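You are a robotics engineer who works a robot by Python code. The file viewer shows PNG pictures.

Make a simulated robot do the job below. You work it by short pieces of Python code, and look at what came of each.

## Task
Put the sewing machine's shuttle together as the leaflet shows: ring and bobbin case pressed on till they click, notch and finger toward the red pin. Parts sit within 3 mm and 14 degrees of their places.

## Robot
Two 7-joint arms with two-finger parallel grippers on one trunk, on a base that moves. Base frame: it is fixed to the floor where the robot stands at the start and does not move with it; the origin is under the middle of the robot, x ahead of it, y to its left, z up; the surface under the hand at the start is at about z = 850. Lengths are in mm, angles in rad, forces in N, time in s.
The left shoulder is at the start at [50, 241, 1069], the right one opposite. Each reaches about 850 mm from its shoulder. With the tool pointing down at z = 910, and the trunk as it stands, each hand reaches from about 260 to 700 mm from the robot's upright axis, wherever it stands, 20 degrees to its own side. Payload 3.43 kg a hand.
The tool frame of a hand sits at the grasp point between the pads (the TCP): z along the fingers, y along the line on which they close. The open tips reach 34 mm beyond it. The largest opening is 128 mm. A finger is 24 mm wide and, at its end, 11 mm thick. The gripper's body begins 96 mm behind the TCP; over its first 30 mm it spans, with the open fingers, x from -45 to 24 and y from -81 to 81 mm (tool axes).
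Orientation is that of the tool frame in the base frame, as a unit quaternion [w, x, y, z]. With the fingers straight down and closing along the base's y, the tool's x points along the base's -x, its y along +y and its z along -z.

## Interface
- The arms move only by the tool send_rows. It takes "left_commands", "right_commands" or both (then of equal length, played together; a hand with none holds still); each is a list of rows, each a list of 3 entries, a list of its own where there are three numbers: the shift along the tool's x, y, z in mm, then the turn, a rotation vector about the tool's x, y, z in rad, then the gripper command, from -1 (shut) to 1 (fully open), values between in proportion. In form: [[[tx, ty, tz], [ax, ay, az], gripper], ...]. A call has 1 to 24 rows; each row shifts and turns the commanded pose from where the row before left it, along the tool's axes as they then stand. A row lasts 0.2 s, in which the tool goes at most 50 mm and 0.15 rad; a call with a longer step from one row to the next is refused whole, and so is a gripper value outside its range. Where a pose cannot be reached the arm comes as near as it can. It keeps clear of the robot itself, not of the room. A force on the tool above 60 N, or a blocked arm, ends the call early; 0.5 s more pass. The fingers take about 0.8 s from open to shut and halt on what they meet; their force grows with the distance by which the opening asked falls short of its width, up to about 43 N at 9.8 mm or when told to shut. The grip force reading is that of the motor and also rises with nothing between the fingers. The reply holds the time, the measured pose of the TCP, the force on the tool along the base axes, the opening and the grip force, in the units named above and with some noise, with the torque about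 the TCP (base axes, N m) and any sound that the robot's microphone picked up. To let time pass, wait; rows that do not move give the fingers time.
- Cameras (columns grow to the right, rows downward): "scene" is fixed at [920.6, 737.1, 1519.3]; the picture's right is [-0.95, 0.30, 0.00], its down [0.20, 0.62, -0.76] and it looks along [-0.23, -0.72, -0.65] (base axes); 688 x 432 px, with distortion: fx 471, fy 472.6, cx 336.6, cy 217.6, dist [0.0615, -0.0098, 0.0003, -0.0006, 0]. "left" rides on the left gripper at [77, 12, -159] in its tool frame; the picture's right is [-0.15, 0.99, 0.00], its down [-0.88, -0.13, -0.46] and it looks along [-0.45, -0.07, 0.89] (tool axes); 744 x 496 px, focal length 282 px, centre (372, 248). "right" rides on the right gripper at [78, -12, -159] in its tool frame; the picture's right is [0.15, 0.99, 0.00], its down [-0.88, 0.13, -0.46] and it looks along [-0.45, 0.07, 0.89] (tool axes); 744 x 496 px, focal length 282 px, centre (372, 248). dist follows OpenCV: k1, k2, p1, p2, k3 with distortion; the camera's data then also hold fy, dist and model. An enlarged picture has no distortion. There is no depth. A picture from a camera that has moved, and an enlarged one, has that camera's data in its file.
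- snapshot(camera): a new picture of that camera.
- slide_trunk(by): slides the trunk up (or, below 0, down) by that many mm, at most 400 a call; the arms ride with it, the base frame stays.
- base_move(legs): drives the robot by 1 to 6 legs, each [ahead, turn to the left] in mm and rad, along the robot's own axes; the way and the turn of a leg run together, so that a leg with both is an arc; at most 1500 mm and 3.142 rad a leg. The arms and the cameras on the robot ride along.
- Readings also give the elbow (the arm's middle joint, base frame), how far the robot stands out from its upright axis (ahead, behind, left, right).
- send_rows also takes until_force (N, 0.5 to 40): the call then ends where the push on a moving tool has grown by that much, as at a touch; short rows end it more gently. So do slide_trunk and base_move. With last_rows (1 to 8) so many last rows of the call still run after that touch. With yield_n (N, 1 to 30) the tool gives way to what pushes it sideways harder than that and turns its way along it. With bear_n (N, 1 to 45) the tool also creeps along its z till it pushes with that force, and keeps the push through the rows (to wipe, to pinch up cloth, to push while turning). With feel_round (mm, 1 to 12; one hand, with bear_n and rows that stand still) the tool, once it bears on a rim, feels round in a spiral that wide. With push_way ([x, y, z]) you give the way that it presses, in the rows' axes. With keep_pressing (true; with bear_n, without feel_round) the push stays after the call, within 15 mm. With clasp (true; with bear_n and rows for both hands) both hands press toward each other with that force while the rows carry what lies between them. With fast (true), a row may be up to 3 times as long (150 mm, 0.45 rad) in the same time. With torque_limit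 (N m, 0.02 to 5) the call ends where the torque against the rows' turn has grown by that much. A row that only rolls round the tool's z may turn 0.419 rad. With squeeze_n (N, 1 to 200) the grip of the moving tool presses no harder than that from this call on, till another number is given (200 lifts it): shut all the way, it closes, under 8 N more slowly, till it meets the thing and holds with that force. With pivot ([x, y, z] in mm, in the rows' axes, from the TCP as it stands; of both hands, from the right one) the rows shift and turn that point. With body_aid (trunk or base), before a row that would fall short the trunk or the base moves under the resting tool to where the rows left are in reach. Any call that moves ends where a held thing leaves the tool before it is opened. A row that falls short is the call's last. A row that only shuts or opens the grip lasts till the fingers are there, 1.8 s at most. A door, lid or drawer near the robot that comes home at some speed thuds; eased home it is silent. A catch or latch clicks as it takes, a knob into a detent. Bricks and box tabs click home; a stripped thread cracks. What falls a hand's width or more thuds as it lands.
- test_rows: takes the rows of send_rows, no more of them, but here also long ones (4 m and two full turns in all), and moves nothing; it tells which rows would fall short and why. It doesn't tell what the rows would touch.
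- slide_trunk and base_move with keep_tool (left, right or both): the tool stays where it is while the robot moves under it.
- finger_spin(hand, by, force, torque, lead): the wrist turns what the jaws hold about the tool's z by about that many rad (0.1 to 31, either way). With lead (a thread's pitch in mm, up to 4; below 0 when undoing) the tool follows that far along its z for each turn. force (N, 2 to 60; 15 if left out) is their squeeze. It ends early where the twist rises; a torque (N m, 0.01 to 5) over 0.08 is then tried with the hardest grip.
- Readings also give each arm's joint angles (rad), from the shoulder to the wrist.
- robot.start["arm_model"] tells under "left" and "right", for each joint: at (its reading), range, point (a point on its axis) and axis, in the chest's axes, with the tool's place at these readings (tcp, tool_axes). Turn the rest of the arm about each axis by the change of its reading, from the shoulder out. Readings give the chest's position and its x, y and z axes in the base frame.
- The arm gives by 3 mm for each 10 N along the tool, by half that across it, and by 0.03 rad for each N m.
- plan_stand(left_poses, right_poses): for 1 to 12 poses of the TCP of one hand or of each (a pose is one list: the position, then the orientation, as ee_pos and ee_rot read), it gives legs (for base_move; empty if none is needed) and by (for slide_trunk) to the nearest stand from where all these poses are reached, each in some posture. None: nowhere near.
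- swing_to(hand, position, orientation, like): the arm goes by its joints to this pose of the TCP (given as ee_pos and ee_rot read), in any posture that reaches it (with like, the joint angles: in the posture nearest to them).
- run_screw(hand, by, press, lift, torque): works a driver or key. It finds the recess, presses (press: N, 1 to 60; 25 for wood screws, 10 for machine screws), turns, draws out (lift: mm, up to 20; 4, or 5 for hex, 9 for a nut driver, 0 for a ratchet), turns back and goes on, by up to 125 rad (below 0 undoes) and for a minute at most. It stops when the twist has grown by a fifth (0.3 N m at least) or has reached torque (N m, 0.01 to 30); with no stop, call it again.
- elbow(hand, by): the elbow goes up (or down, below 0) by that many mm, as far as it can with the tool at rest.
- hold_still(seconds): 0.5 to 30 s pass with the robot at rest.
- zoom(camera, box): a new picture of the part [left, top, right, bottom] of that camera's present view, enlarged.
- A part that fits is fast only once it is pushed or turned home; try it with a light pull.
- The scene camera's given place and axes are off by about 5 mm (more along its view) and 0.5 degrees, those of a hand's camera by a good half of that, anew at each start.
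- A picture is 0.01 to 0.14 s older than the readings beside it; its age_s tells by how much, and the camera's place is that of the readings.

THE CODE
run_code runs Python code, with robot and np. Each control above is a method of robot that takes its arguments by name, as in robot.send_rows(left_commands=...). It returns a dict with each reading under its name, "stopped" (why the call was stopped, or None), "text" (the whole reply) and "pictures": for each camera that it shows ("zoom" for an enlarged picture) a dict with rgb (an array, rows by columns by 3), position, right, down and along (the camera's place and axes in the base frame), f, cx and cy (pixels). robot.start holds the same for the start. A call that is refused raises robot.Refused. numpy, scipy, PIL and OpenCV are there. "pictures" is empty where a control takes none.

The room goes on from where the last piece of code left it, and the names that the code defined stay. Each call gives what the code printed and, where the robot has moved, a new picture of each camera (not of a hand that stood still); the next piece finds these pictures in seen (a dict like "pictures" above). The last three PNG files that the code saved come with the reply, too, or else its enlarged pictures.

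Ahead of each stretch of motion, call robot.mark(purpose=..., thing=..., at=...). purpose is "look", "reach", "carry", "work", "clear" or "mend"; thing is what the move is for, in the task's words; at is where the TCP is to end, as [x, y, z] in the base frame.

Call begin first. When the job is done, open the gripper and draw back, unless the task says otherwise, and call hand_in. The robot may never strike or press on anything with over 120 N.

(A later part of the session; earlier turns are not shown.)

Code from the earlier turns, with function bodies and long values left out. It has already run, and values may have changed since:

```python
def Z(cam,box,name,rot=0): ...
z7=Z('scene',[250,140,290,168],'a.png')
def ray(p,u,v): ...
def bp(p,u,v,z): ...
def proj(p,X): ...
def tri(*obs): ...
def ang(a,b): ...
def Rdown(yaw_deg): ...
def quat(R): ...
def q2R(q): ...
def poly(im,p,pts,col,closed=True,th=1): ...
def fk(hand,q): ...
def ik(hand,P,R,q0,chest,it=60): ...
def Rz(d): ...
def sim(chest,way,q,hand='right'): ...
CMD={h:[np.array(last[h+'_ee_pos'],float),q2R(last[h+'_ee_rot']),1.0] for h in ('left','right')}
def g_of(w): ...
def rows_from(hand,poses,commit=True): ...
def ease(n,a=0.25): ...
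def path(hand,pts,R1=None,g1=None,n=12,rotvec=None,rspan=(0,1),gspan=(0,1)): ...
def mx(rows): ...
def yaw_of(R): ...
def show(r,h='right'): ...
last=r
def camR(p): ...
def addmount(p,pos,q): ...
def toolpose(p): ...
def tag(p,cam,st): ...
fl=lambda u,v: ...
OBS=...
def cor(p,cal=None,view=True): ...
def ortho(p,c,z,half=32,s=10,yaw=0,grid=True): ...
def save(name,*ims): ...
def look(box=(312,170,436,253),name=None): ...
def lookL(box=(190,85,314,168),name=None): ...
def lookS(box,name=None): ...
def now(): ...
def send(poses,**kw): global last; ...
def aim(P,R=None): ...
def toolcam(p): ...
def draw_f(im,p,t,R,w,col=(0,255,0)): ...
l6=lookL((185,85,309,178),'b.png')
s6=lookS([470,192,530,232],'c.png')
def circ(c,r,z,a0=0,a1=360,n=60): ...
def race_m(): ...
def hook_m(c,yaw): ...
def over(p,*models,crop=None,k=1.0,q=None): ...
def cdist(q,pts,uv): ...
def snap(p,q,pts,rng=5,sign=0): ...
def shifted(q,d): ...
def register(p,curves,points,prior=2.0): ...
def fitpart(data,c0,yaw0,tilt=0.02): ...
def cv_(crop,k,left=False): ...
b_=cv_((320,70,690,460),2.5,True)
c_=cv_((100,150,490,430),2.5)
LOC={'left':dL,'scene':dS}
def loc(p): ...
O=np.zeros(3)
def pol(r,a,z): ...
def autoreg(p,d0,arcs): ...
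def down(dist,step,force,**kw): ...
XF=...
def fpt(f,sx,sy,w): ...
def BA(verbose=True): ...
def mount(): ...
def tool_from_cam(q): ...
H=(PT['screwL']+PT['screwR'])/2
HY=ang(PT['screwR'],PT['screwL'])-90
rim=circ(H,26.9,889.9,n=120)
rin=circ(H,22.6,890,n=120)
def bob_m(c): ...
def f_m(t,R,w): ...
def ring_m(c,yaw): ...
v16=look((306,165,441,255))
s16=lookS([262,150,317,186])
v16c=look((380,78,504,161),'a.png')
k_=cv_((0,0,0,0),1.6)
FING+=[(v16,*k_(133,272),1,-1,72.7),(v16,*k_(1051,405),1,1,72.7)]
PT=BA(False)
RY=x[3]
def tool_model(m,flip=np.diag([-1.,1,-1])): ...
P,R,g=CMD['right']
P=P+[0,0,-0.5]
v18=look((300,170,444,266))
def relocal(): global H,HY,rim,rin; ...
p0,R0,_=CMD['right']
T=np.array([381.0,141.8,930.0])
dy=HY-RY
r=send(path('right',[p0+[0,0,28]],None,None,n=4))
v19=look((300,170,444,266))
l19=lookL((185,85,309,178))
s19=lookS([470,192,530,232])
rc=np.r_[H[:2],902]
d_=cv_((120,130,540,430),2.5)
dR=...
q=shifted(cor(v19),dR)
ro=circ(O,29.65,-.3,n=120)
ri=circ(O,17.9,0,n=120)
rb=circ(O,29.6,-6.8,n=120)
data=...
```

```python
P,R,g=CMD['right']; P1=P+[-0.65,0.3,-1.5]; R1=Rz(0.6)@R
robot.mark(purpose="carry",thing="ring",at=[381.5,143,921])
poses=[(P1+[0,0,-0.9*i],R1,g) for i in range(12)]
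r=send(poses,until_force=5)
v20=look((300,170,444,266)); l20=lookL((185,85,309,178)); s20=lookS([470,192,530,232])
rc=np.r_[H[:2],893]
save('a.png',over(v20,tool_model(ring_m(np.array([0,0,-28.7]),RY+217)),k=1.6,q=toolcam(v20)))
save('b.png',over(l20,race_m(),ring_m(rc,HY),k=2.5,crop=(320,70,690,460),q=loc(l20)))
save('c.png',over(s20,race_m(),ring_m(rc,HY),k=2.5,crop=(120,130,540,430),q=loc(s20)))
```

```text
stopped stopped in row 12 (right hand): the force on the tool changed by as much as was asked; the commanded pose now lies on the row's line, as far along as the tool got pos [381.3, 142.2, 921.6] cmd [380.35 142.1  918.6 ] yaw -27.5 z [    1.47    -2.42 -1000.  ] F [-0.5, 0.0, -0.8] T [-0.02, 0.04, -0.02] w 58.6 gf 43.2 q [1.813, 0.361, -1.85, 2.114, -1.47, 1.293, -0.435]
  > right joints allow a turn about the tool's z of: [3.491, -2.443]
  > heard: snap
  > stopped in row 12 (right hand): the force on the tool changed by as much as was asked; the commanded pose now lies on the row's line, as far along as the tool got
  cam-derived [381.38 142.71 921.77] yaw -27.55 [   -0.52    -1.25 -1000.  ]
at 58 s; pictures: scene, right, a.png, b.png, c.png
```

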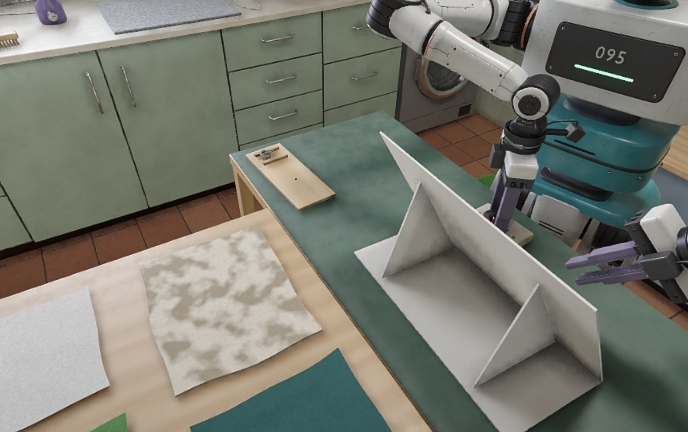

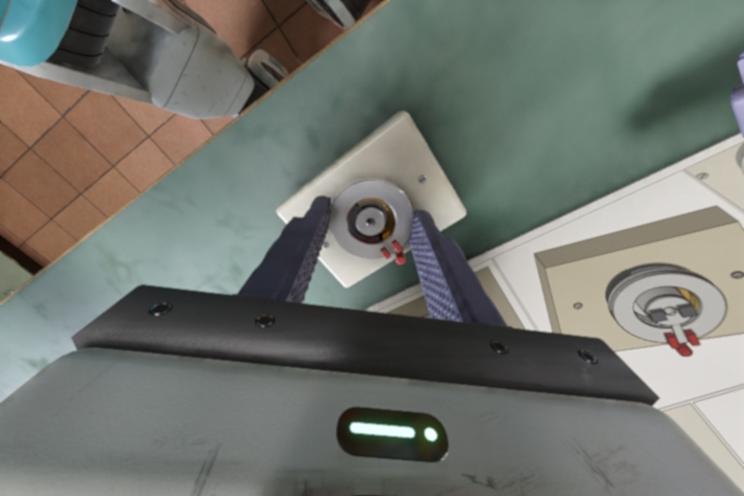

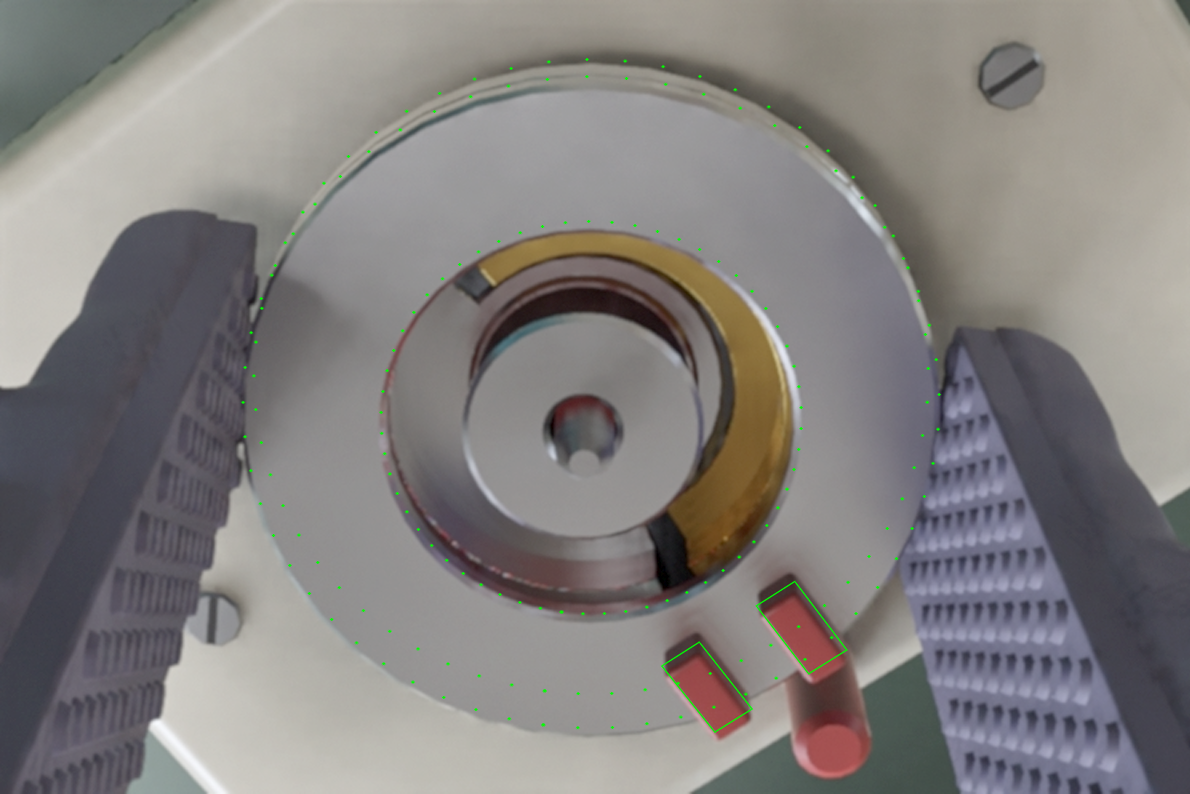

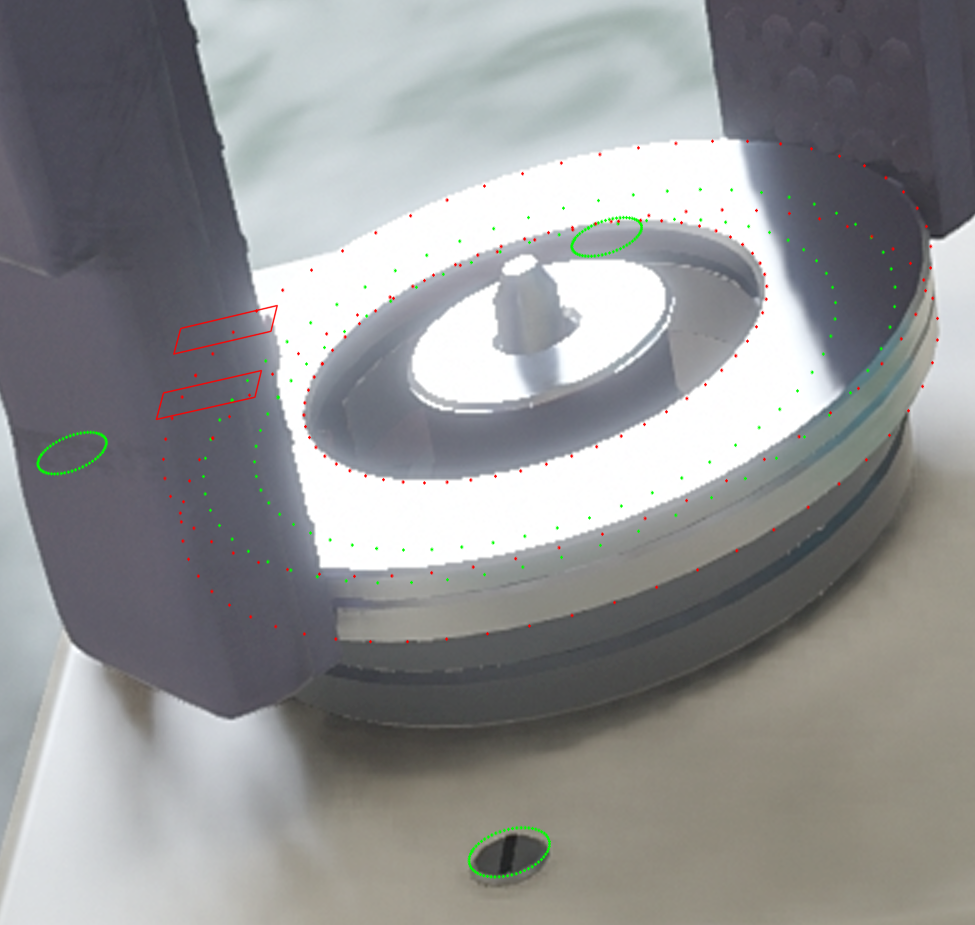

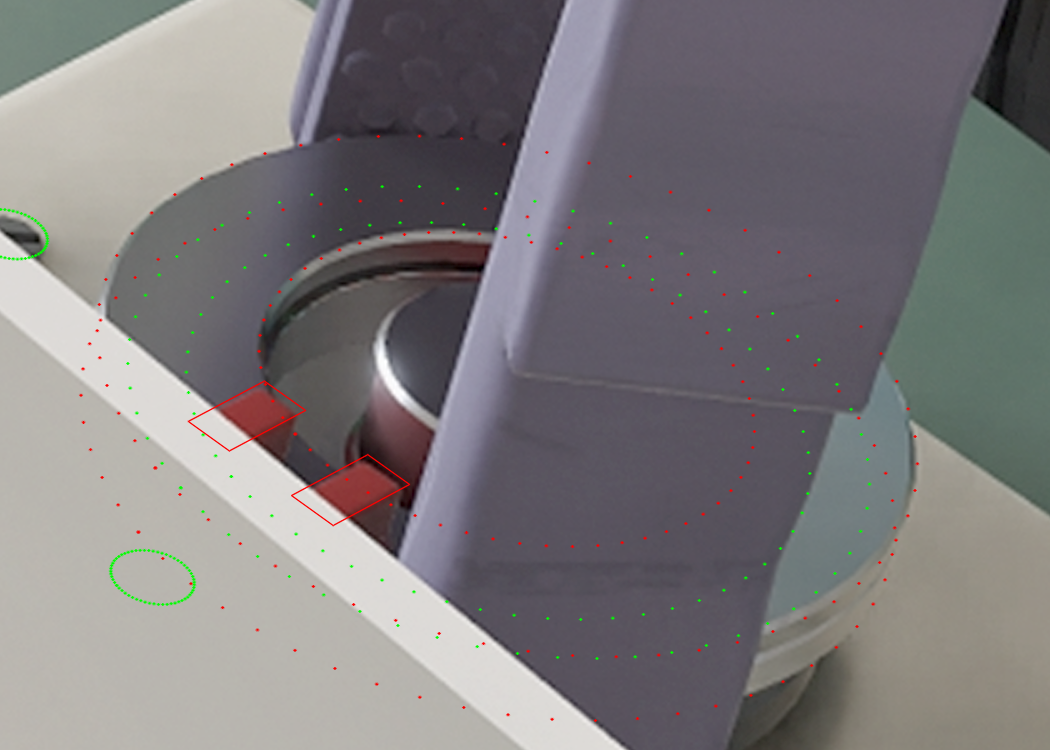

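```python
CMD['right'][0][2]=920.8
P,R,g=CMD['right']
robot.mark(purpose="work",thing="ring",at=[381.4,142.5,921])
r=send([(P+[0,0,-z],R,g) for z in (1.5,3,4,4,4)])
r=send([(P+[0,0,-z],R,g) for z in (2,0,-0.9,-0.9,-0.9,-0.9)])
l21=lookL((185,85,309,178))
save('b.png',over(l21,race_m(),ring_m(rc,HY),k=2.5,crop=(320,70,690,460),q=loc(l21)))
```

```text
stopped None pos [381.2, 142.2, 921.5] cmd [380.35 142.1  916.8 ] yaw -27.5 z [    1.47    -2.42 -1000.  ] F [0.6, -0.5, 7.3] T [-0.06, 0.06, 0.04] w 58.6 gf 43.1 q [1.812, 0.361, -1.85, 2.112, -1.47, 1.295, -0.436]
  > right joints allow a turn about the tool's z of: [3.491, -2.443]
  cam-derived [381.37 142.68 921.81] yaw -27.55 [    0.      -1.47 -1000.  ]
stopped None pos [381.2, 142.2, 921.6] cmd [380.35 142.1  921.7 ] yaw -27.5 z [    1.47    -2.42 -1000.  ] F [-0.3, -0.3, -2.4] T [-0.01, 0.02, 0.01] w 58.6 gf 43.5 q [1.813, 0.361, -1.85, 2.114, -1.47, 1.295, -0.435]
  > right joints allow a turn about the tool's z of: [3.491, -2.443]
  cam-derived [381.35 142.67 921.8 ] yaw -27.54 [   -0.12    -1.55 -1000.  ]
at 60 s; pictures: scene, b.png
```

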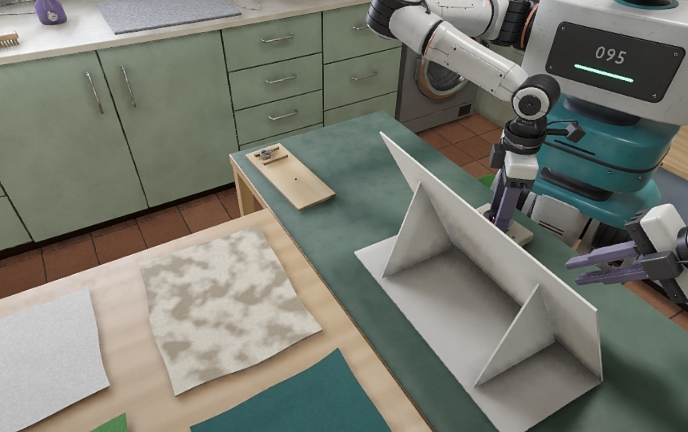

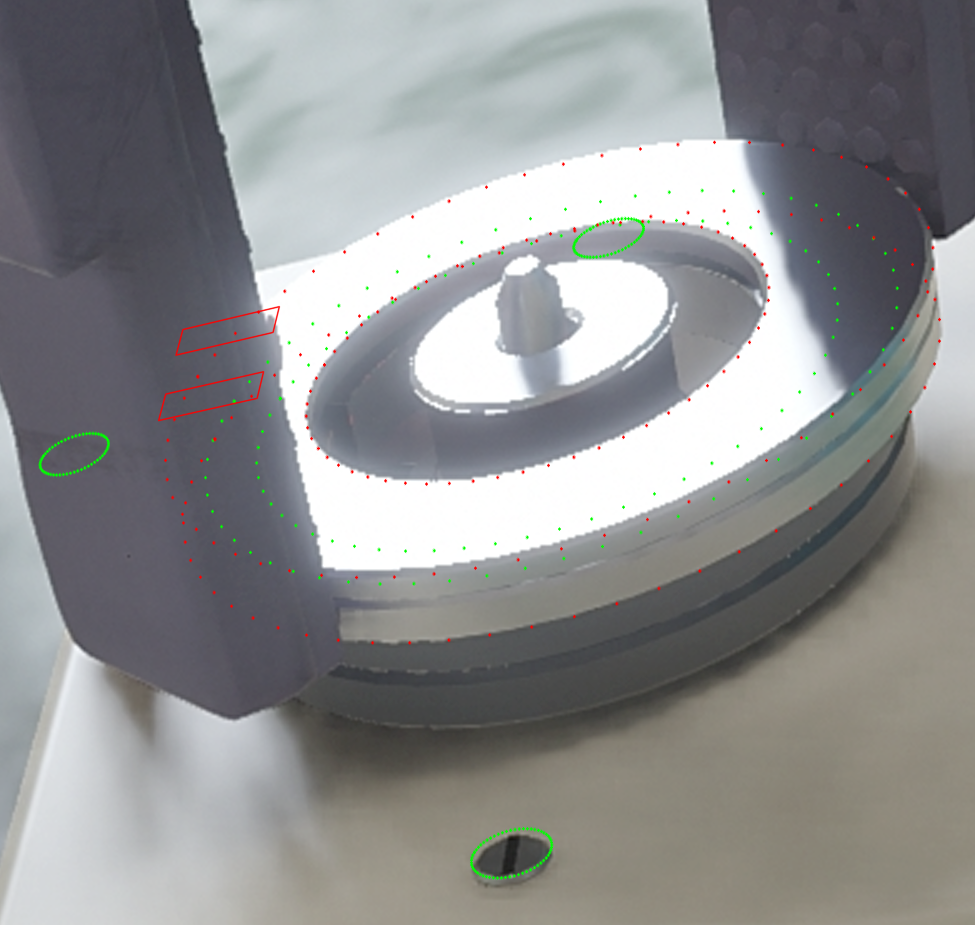

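```python
P,R,_=CMD['right']; P=P+[0,0,-1.0]; g=g_of(68)
robot.mark(purpose="clear",thing="ring",at=[381,142,950])
send([(P,R,-1),(P,R,g),(P,R,g),(P+[0,0,4],R,g),(P+[0,0,14],R,g),(P+[0,0,29],R,g)])
l22=lookL((185,85,309,178)); v22=look((300,160,444,256))
CC=PT['case'].copy(); CY=ang(CC,PT['ftip']); print(CC,CY,ang(PT['padA'],PT['padB'])+90)
s22=lookS([248,138,293,168])
print('rail',tri((cor(v16c),57,229),(cor(z7),221,329)),tri((cor(v16c),2,293),(cor(z7),250,358)),tri((cor(v16c),738,380),(cor(z7),458,80)),tri((cor(v16c),677,438),(cor(z7),486,106)))
save('a.png',ortho(v16c,CC,872.4,30,11,CY),ortho(v16c,CC,875.8,30,11,CY))
def case_m(c,yaw):
    z=c[2]; Q=Rz(yaw)
    return [circ(c,13,z-.3),circ(c,3.7,z,n=20),circ(c,13,z-14)]+[np.array([[-3.7,4.3*s,3.4],[3.7,4.3*s,3.4],[3.7,12*s,3.4],[-3.7,12*s,3.4],[-3.7,4.3*s,3.4]])@Q.T+c for s in (-1,1)]+[np.array([[13,2.1,-.3],[27,2.1,-.3],[27,-2.1,-.3],[13,-2.1,-.3]])@Q.T+c]
save('b.png',over(s22,case_m(CC,CY),k=2))
save('c.png',over(l22,ring_m(rc,HY),k=2.5,crop=(320,70,690,460),q=loc(l22)))
```

```text
stopped None pos [382.6, 141.4, 951.2] cmd [380.35 142.1  949.7 ] yaw -27.5 z [    1.47    -2.42 -1000.  ] F [0.3, 0.1, -0.5] T [-0.01, 0.03, 0.01] w 67.9 gf 0.1 q [1.861, 0.377, -1.791, 2.114, -1.393, 1.342, -0.454]
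  > right joints allow a turn about the tool's z of: [4.363, -2.443]
  cam-derived [381.77 143.55 951.75] yaw -27.59 [    0.76    -0.68 -1000.  ]
[ 781.61 -264.37  872.64] -150.3579572516407 209.68230306771434
rail (array([ 795.25, -240.04,  866.18]), [0.09, 0.09]) (array([ 792.33, -231.62,  865.54]), [0.11, 0.11]) (array([ 743.48, -301.99,  865.56]), [0.02, 0.02]) (array([ 740.47, -294.04,  864.78]), [0.06, 0.06])
at 62 s; pictures: scene, right, a.png, b.png, c.png
```

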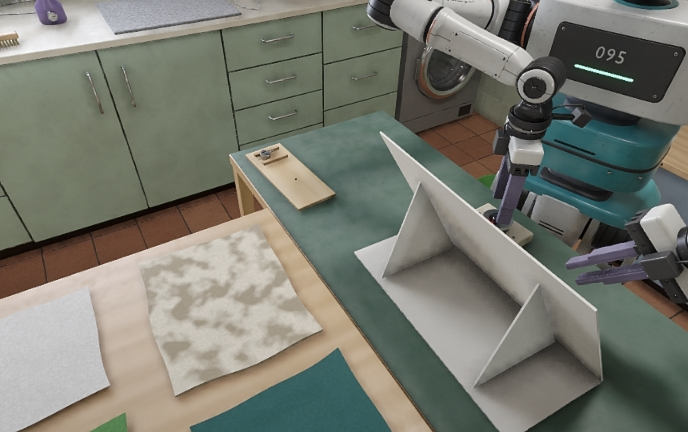

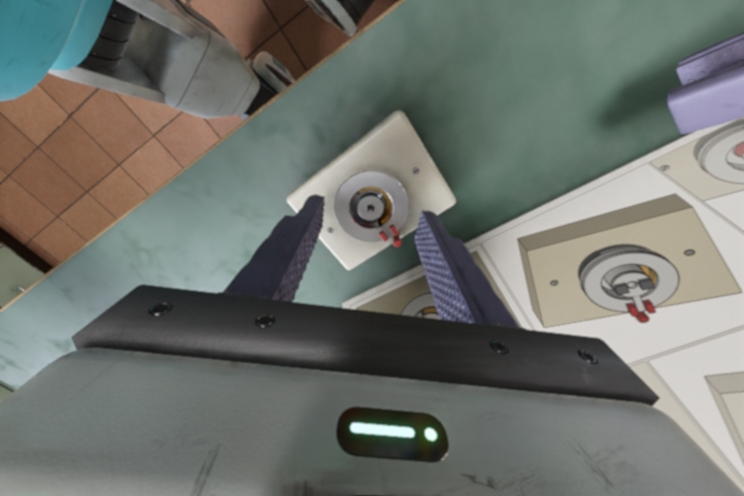

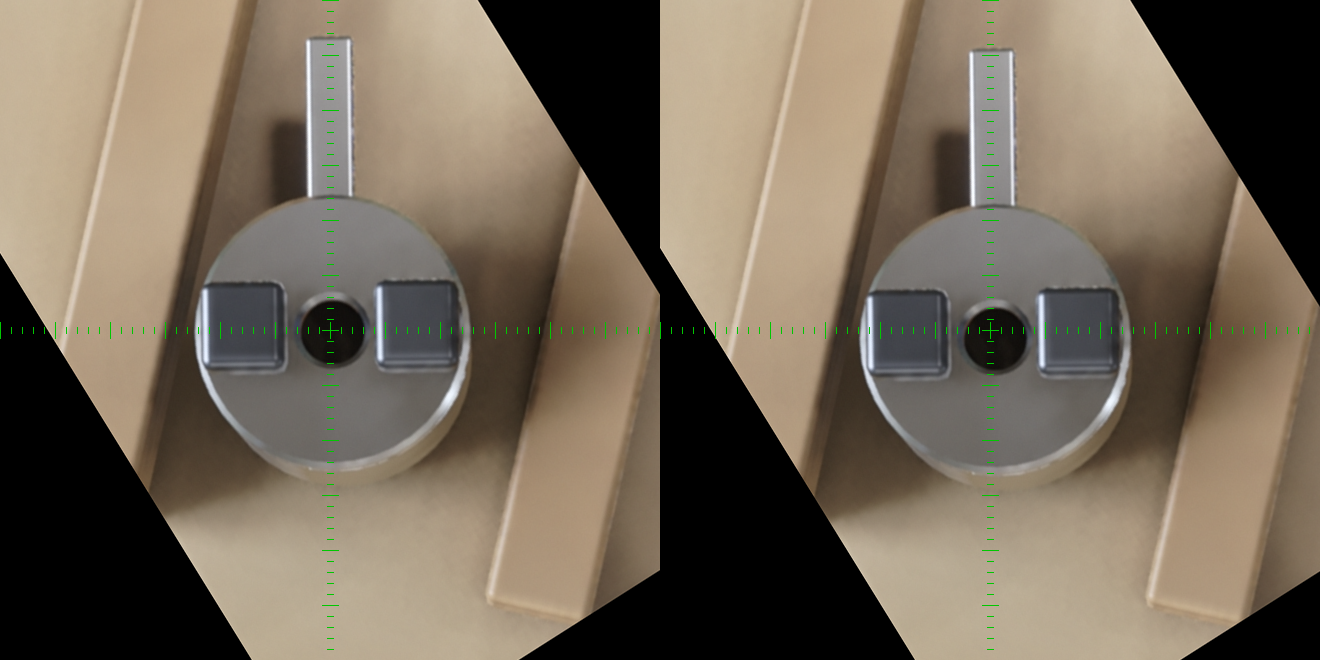

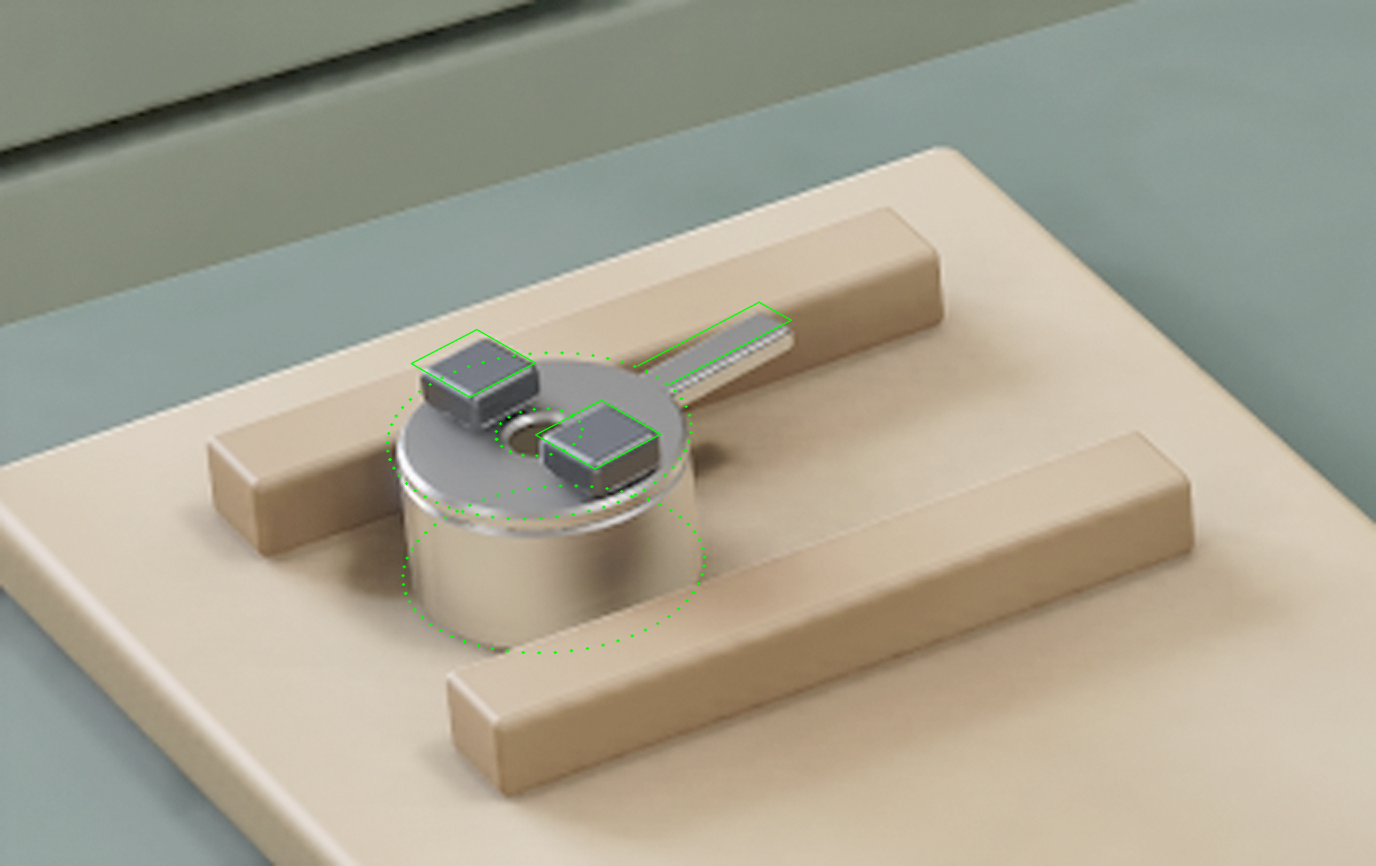

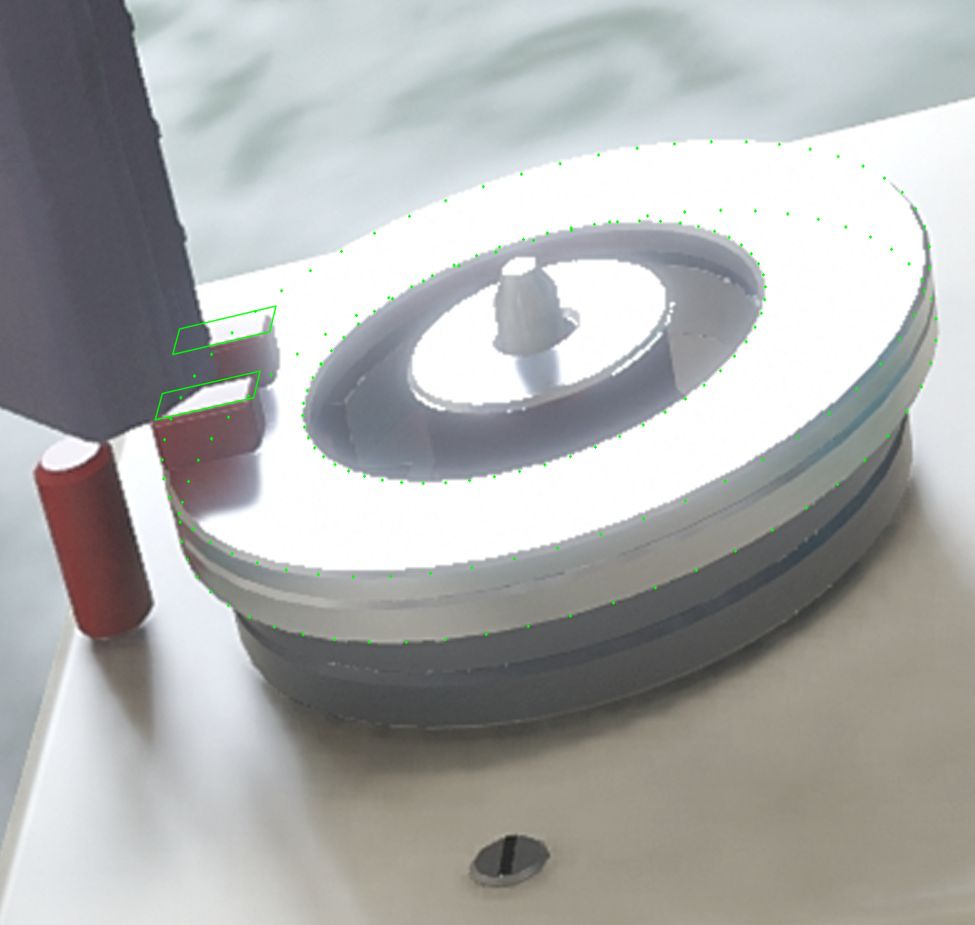

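```python
def case_m(c,yaw):
    z=c[2]; Q=Rz(yaw)
    return [circ(c,12.3,z-.4),circ(c,3.3,z,n=20),circ(c,12.3,z-14)]+[np.array([[-4,4.1*s,3.2],[4,4.1*s,3.2],[4,11.5*s,3.2],[-4,11.5*s,3.2],[-4,4.1*s,3.2]])@Q.T+c for s in (-1,1)]+[np.array([[12.2,2.05,-.9],[26.7,2.05,-.9],[26.7,-2.05,-.9],[12.2,-2.05,-.9]])@Q.T+c]
CC[2]=872.4; T=np.r_[CC[:2]-[0.9,0.7],917]
robot.mark(purpose="reach",thing="bobbin case",at=T.tolist())
send(path('right',[[405,50,972],[500,-62,975],[730,-238,958],[777,-263,935],T],Rdown(CY),g_of(37),n=22,rotvec=[0,0,np.radians(CY+27.5)]))
v23=look(name='a.png'); s23=lookS([243,133,298,169],'b.png')
for n in ('case','ftip','padA','padB'): print(n,proj(cor(v23),PT[n]),proj(cor(s23),PT[n]))
```

```text
stopped None pos [782.3, -265.5, 919.4] cmd [ 780.71 -265.07  917.  ] yaw -150.6 z [   -1.43    -2.44 -1000.  ] F [-0.3, 0.0, -0.1] T [-0.01, 0.02, 0.04] w 36.9 gf 0.1 q [1.803, 1.21, -1.997, 1.065, -1.4, 1.431, -0.168]
  > right joints allow a turn about the tool's z of: [3.142, -2.793]
  cam-derived [ 781.98 -262.95  918.63] yaw -150.59 [    1.09    -2.76 -1000.  ]
case [[362.55 265.28]] [[281.39 239.27]]
ftip [[333.97 445.83]] [[379.04 193.29]]
padA [[418.7  282.29]] [[257.04 212.15]]
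padB [[299.78 264.81]] [[305.71 241.91]]
at 67 s; pictures: scene, right, a.png, b.png
```

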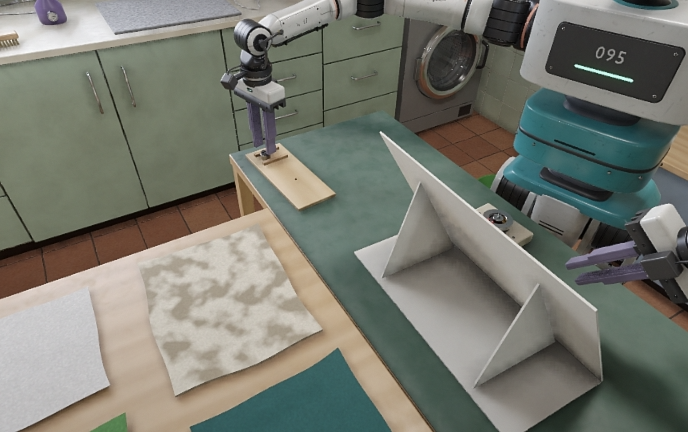

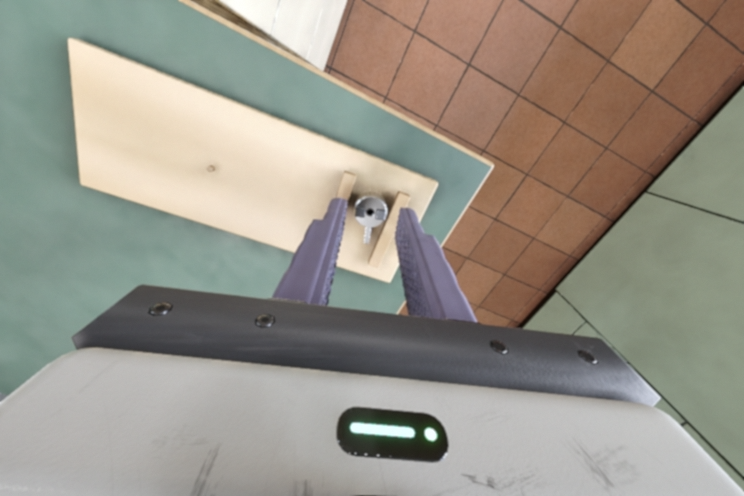

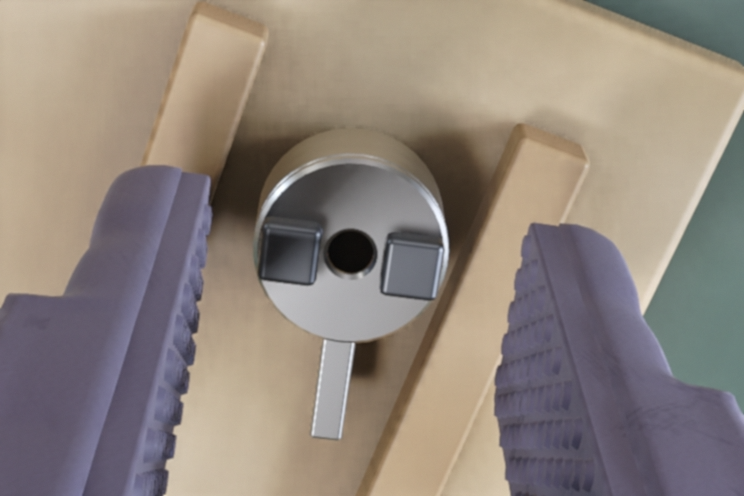

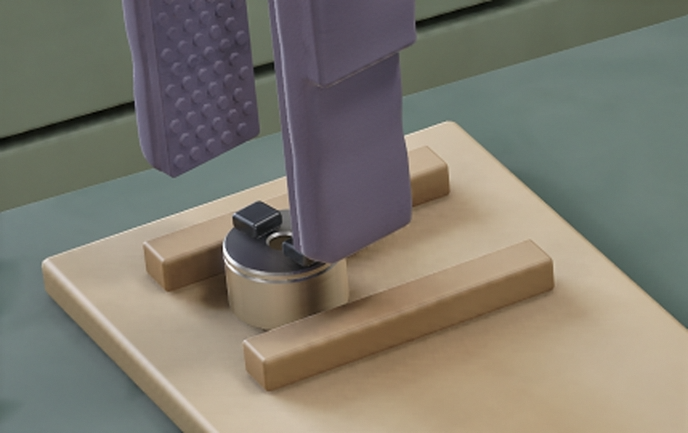

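```python
OBS['case'].append((v23,350,254)); OBS['ftip'].append((v23,326,438)); OBS['padA'].append((v23,411,270)); OBS['padB'].append((v23,289,256))
OBS['rail1']=[(v16c,57,229),(z7,221,329),(v23,267,34)]
OBS['case'].append((v16c,319,237)); OBS['padA'].append((v16c,368,166))
FING+=[(v23,211,177,1,-1,36.9),(v23,531,223,1,1,36.9)]
XF+=[(s23,v23,169,177,1,1,36.9),(s23,v23,259,134,-1,1,36.9),(s16,v16,439,65,-1,1,72.7)]
PT=BA(); q=cor(v23); t,R=tool_from_cam(q)
CC=np.r_[PT['case'][:2],np.mean([PT['case'][2],PT['padA'][2]-3.2,PT['padB'][2]-3.2])]; CY=ang(CC,PT['ftip'])
print(t,yaw_of(R),R.T@(CC-t),CC,CY)
save('a.png',over(s23,case_m(CC,CY),f_m(t,R,38.9),k=2)); save('b.png',over(v23,case_m(CC,CY),k=1.6))
```

```text
screwL [369.18 186.94 876.23] [0.7, 0.4, 1.8, 0.1, 0.7, 0.5, 0.5]
screwR [394.99 100.49 876.24] [0.2, 0.4, 0.7, 0.7, 0.7, 0.8]
pin [418.62 154.53 892.86] [0.6, 0.7, 1.0, 0.7, 0.4, 0.1, 0.4, 0.2, 0.5, 0.5]
post [ 706.53 -134.84  878.02] [2.3, 0.3, 0.2, 1.0]
wallA [ 714.35 -154.07  867.01] [1.0, 0.6, 2.5, 0.3]
wallB [ 709.25 -113.98  867.16] [1.6, 0.3, 1.9, 0.2]
case [ 781.61 -263.67  873.07] [2.2, 4.7, 2.5, 1.4, 1.2, 1.2, 0.3]
ftip [ 758.53 -277.13  871.67] [0.4, 3.2, 0.8, 1.4, 0.8, 1.7]
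lugA [ 718.76 -205.84  870.26] [0.8, 2.4, 0.7, 0.3, 0.6]
lugB [ 717.65 -195.89  870.19] [0.4, 2.0, 0.5, 0.4, 0.7]
padA [ 785.58 -270.28  876.  ] [1.9, 2.1, 1.1, 0.6, 1.1, 1.4]
padB [ 777.64 -256.88  875.97] [1.3, 0.1, 0.6, 0.1, 1.0, 1.3]
bobbin [ 748.07 -105.28  869.96] [0.4, 0.4, 0.3, 0.2]
peg [ 732.91 -151.19  864.43] [1.1, 0.5, 1.5, 0.4, 0.5]
post2 [ 692.81 -108.83  878.17] [0.3, 0.8, 0.9, 0.4]
wallB2 [695.75 -88.3  866.94] [0.1, 0.3]
post3 [381.64 143.33 900.51] [0.3, 0.4]
rail1 [ 795.56 -239.46  865.96] [2.2, 2.9, 3.1]
f [ 0.51 -0.62] f [-1.33 -6.06] f [-1.87 -0.24] f [-1.12  5.99] f [1.7  0.04] f [-0.93 -1.36] f [-0.46  0.04] f [-0.05 -0.06] f [-0.03 -0.42] f [-0.6   0.24] f [0.8  1.25] f [-0.03 -0.23] f [-0.18 -0.34] f [ 0.82 -0.43] f [-3.2  -1.05] f [ 1.12 -0.2 ] x [-0.47  1.28] x [ 1.58 -2.21] x [0.8  0.06] x [-1.36 -1.06] x [-0.35 -0.63] x [-0.31  1.7 ] x [-0.34 -0.86] x [3.02 0.57] x [-0.94 -0.04] x [-0.51 -0.72] 
{'right': array([-1.33,  3.47,  2.56,  2.39,  2.99, -0.94]), 'left': array([-1.62,  1.14, -2.15, -4.36, -1.65, -2.03]), 'scene': array([ 0.36, -1.48,  0.78, -0.8 ,  4.93, -6.07]), 'odo': array([-0.24,  1.41, -0.1 ]), 'fing': array([-0.44,  0.98,  0.46, -0.31]), ('left', 0): array([ 0.12,  0.02,  0.02,  0.06, -0.17, -0.11]), ('left', 1): array([ 0.26, -0.11,  0.05, -0.13, -0.6 ,  0.41]), ('left', 2): array([-0.28, -0.04,  0.11,  0.01,  0.05, -0.28]), ('right', 0): array([-0.13,  0.05,  0.05,  0.07,  0.09,  0.17]), ('right', 1): array([-0.76, -0.11,  0.98, -1.  ,  0.42,  0.31]), ('right', 2): array([ 0.15,  0.94, -0.23,  0.78, -0.07,  1.51]), ('right', 3): array([-0.09,  0.71, -0.27,  1.  ,  0.42,  0.09]), ('right', 4): array([-0.35,  0.42,  0.25,  0.19,  0.06, -0.02]), ('right', 5): array([ 0.15, -0.56, -0.5 , -0.37,  0.06, -0.13]), ('right', 7): array([-0.15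,  0.31, -0.13,  0.25,  0.14,  0.04]), ('right', 8): array([ 0.76, -0.77,  0.47, -0.63, -0.64, -0.04]), ('right', 9): array([-0.57,  0.13, -0.24,  0.13,  0.43, -0.08]), ('right', 10): array([ 1.61,  0.48, -0.53,  0.19, -1.08,  0.56]), ('right', 11): array([ 1.01,  0.32, -0.55,  0.44, -0.61,  0.34]), ('right', 17): array([-1.51, -0.58,  0.64, -0.39,  1.  ,  0.42]), ('right', 26): array([-0.18, -1.19, -0.16, -0.66,  0.15,  0.42])} 70.94165725477725
[ 781.8  -264.26  918.51] -150.56329963386543 [ 0.17 -0.77 45.63] [ 781.61 -263.67  872.88] -149.7476425791761
at 67 s; pictures: a.png, b.png
```

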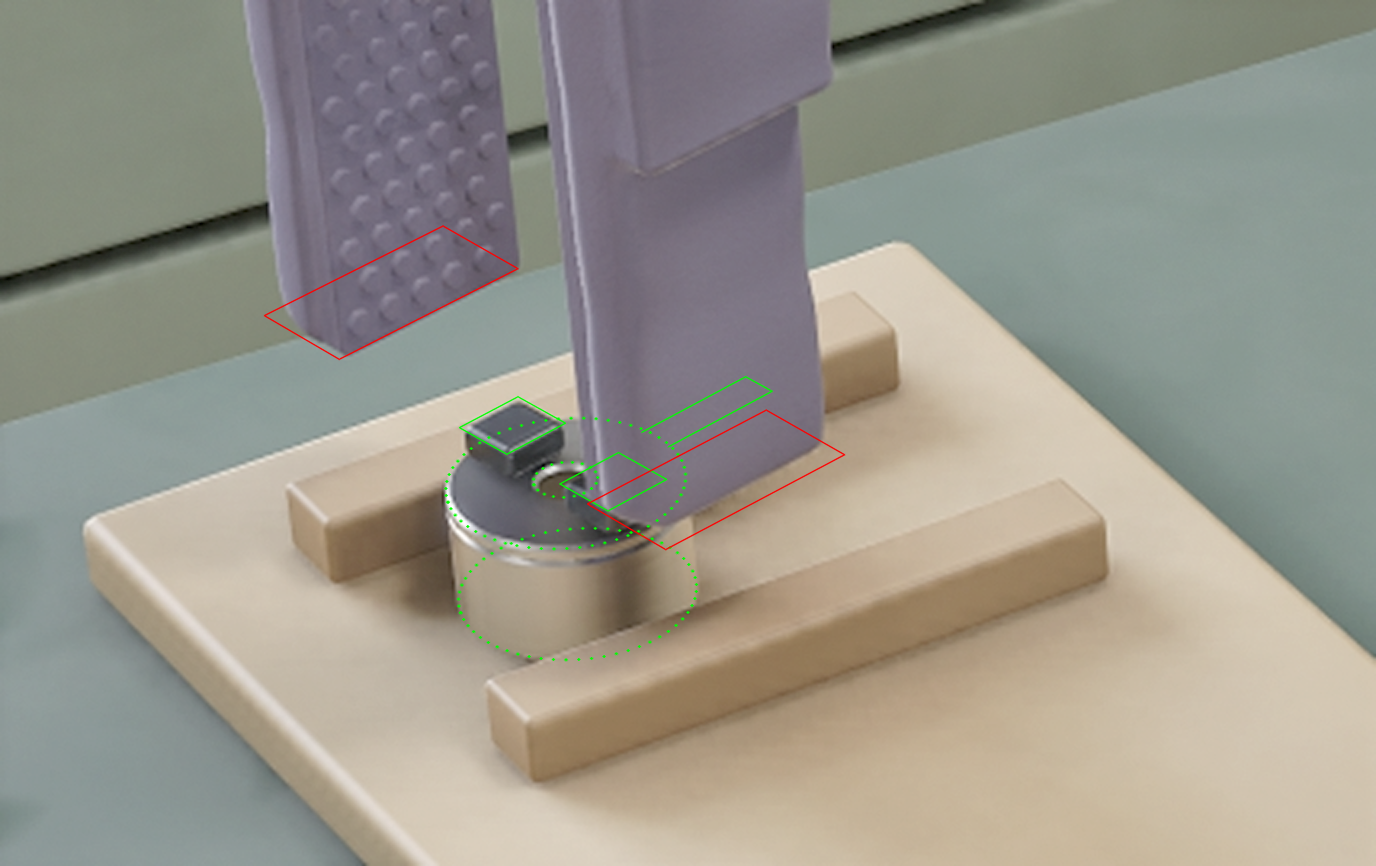

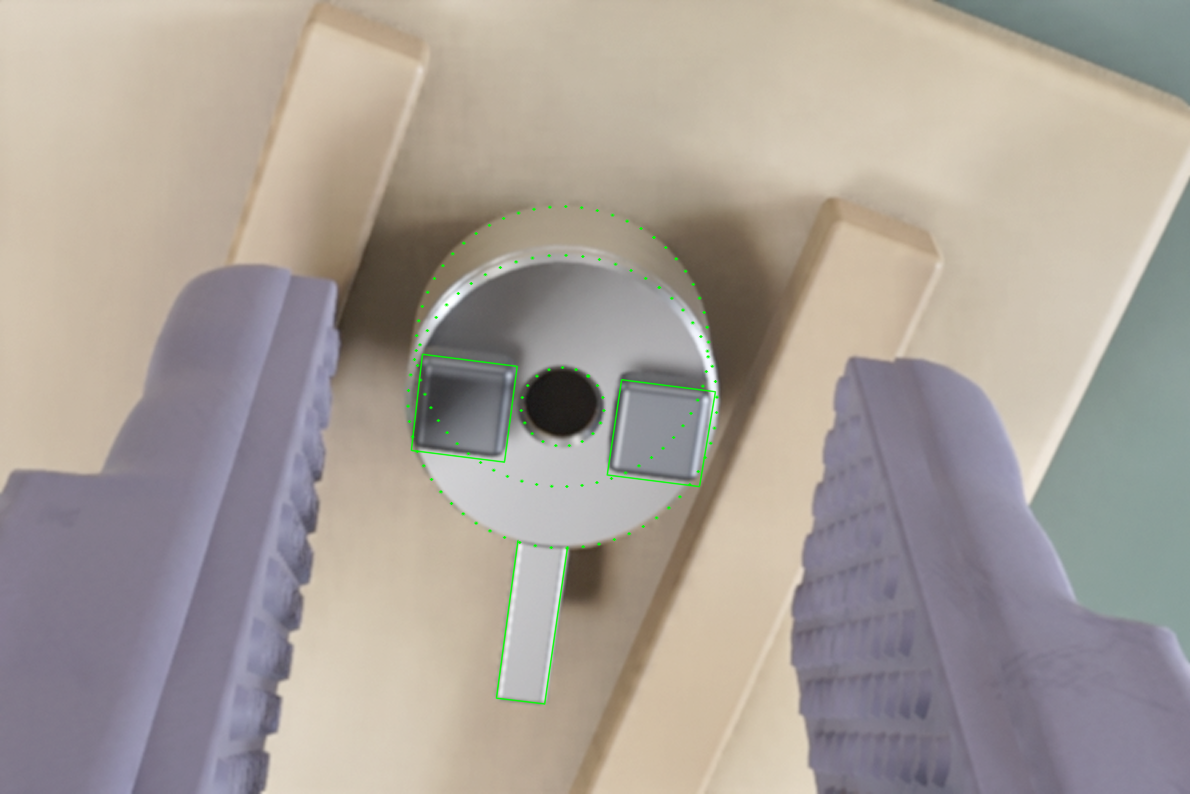

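```python
d=R@(R.T@(CC-t)-[0,0,31.2]); print(d)
robot.mark(purpose="reach",thing="bobbin case",at=(t+d).tolist())
send(path('right',[CMD['right'][0]+d],Rz(0.5)@CMD['right'][1],g_of(32),n=4))
v24=look(); s24=lookS([243,133,298,169])
save('a.png',over(v24,tool_model(case_m(np.array([0,0,-31.2]),0)),k=1.6,q=toolcam(v24)))
save('b.png',over(s24,case_m(CC,CY),f_m(t+d,Rz(.5)@R,last['right_gripper_width']+2),k=2))
```

```text
[ -0.22   0.7  -14.43]
stopped None pos [781.0, -263.8, 904.4] cmd [ 780.49 -264.36  902.57] yaw -150.1 z [  -0.9    -4.38 -999.99] F [-0.3, 0.5, 0.4] T [-0.02, -0.02, -0.01] w 33.8 gf 0.0 q [1.77, 1.208, -1.998, 1.066, -1.395, 1.396, -0.175]
  > right joints allow a turn about the tool's z of: [3.142, -2.793]
  cam-derived [ 781.47 -261.27  904.36] yaw -150.05 [    1.99    -2.4  -1000.  ]
at 68 s; pictures: scene, right, a.png, b.png
```

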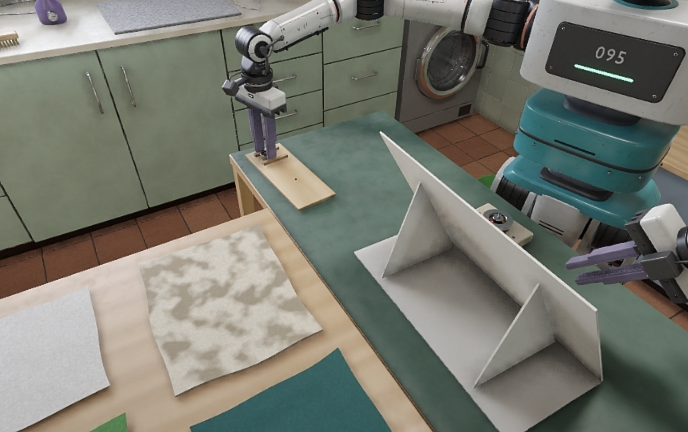

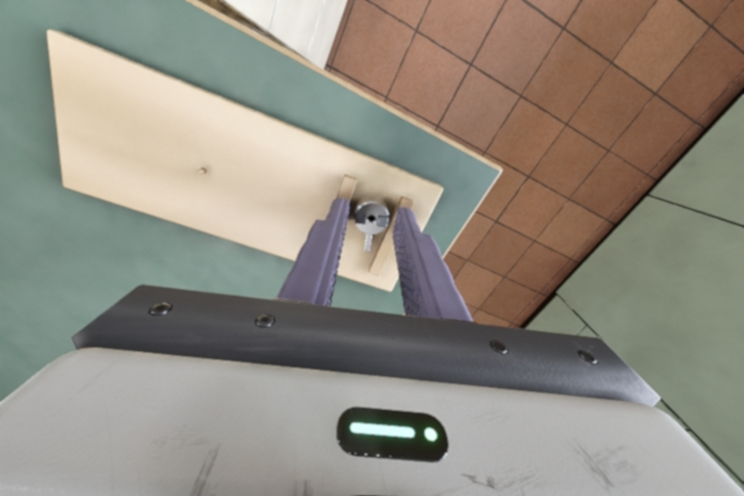

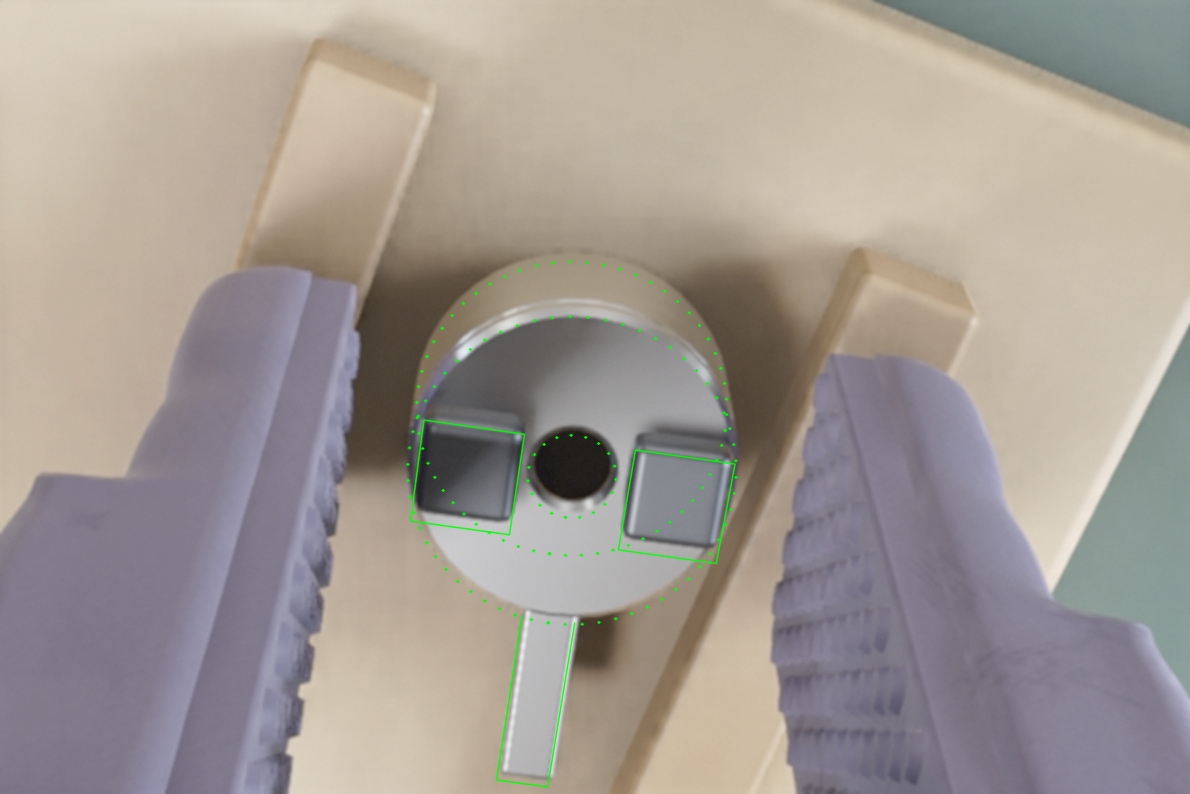

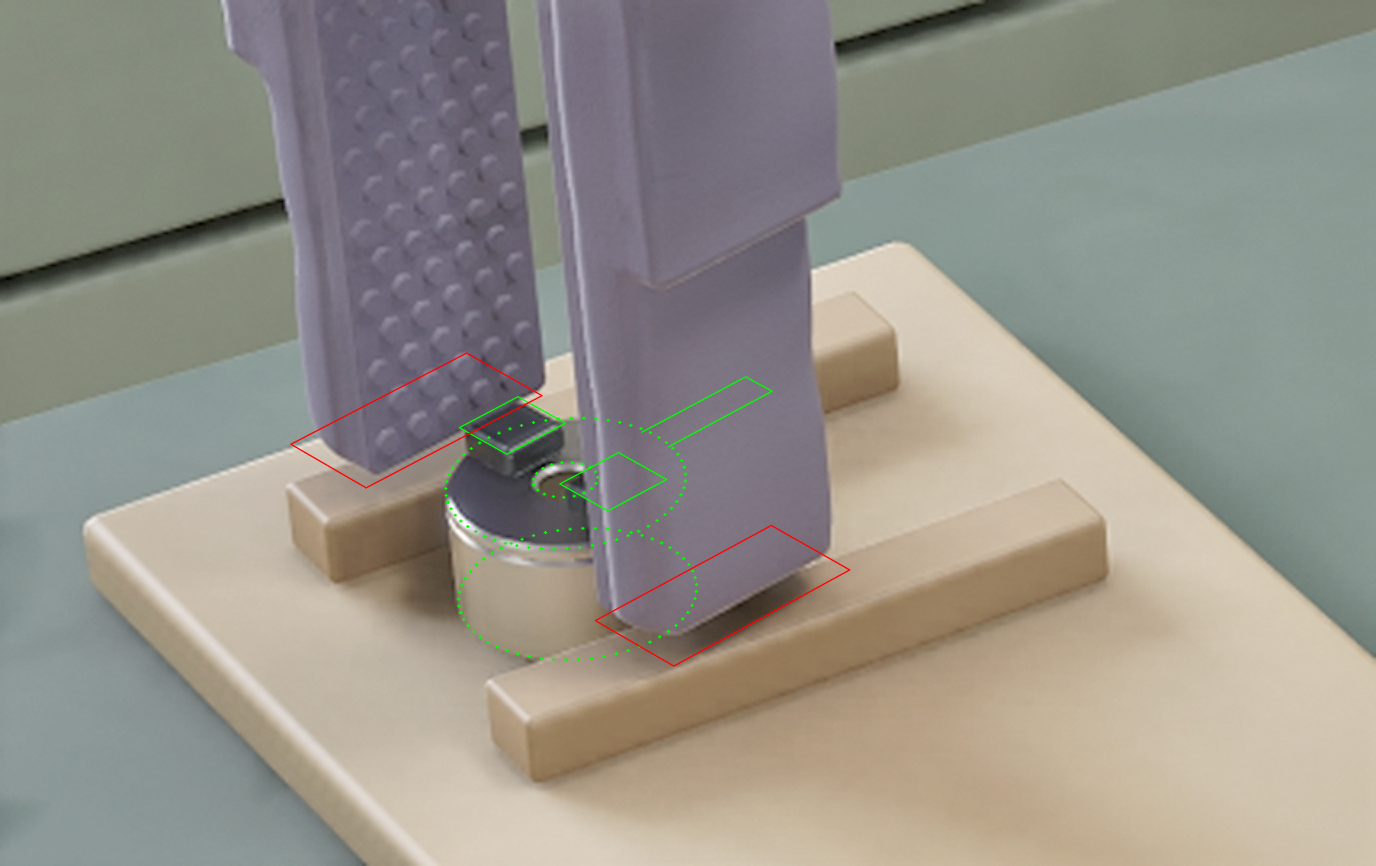

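```python
P,Rc,g=CMD['right']; P=P+[0,0,-0.4]
send([(P,Rc,g_of(28)),(P,Rc,-1),(P,Rc,-1)],squeeze_n=30)
v25=look(); s25=lookS([243,133,298,169])
save('a.png',over(v25,tool_model(case_m(np.array([0,0,-31.2]),0)),k=1.6,q=toolcam(v25)))
save('b.png',over(s25,case_m(CC,CY),f_m(t+d,Rz(.5)@R,last['right_gripper_width']+2),k=2))
```

```text
stopped None pos [781.5, -263.9, 904.5] cmd [ 780.49 -264.36  902.17] yaw -150.1 z [  -0.9    -4.38 -999.99] F [0.5, 0.1, -1.1] T [0.04, -0.01, 0.0] w 23.8 gf 26.3 q [1.77, 1.206, -1.998, 1.063, -1.393, 1.396, -0.176]
  > right joints allow a turn about the tool's z of: [3.142, -2.793]
  cam-derived [ 781.98 -261.43  904.35] yaw -150.04 [    2.04    -2.1  -1000.  ]
at 70 s; pictures: scene, right, a.png, b.png
```

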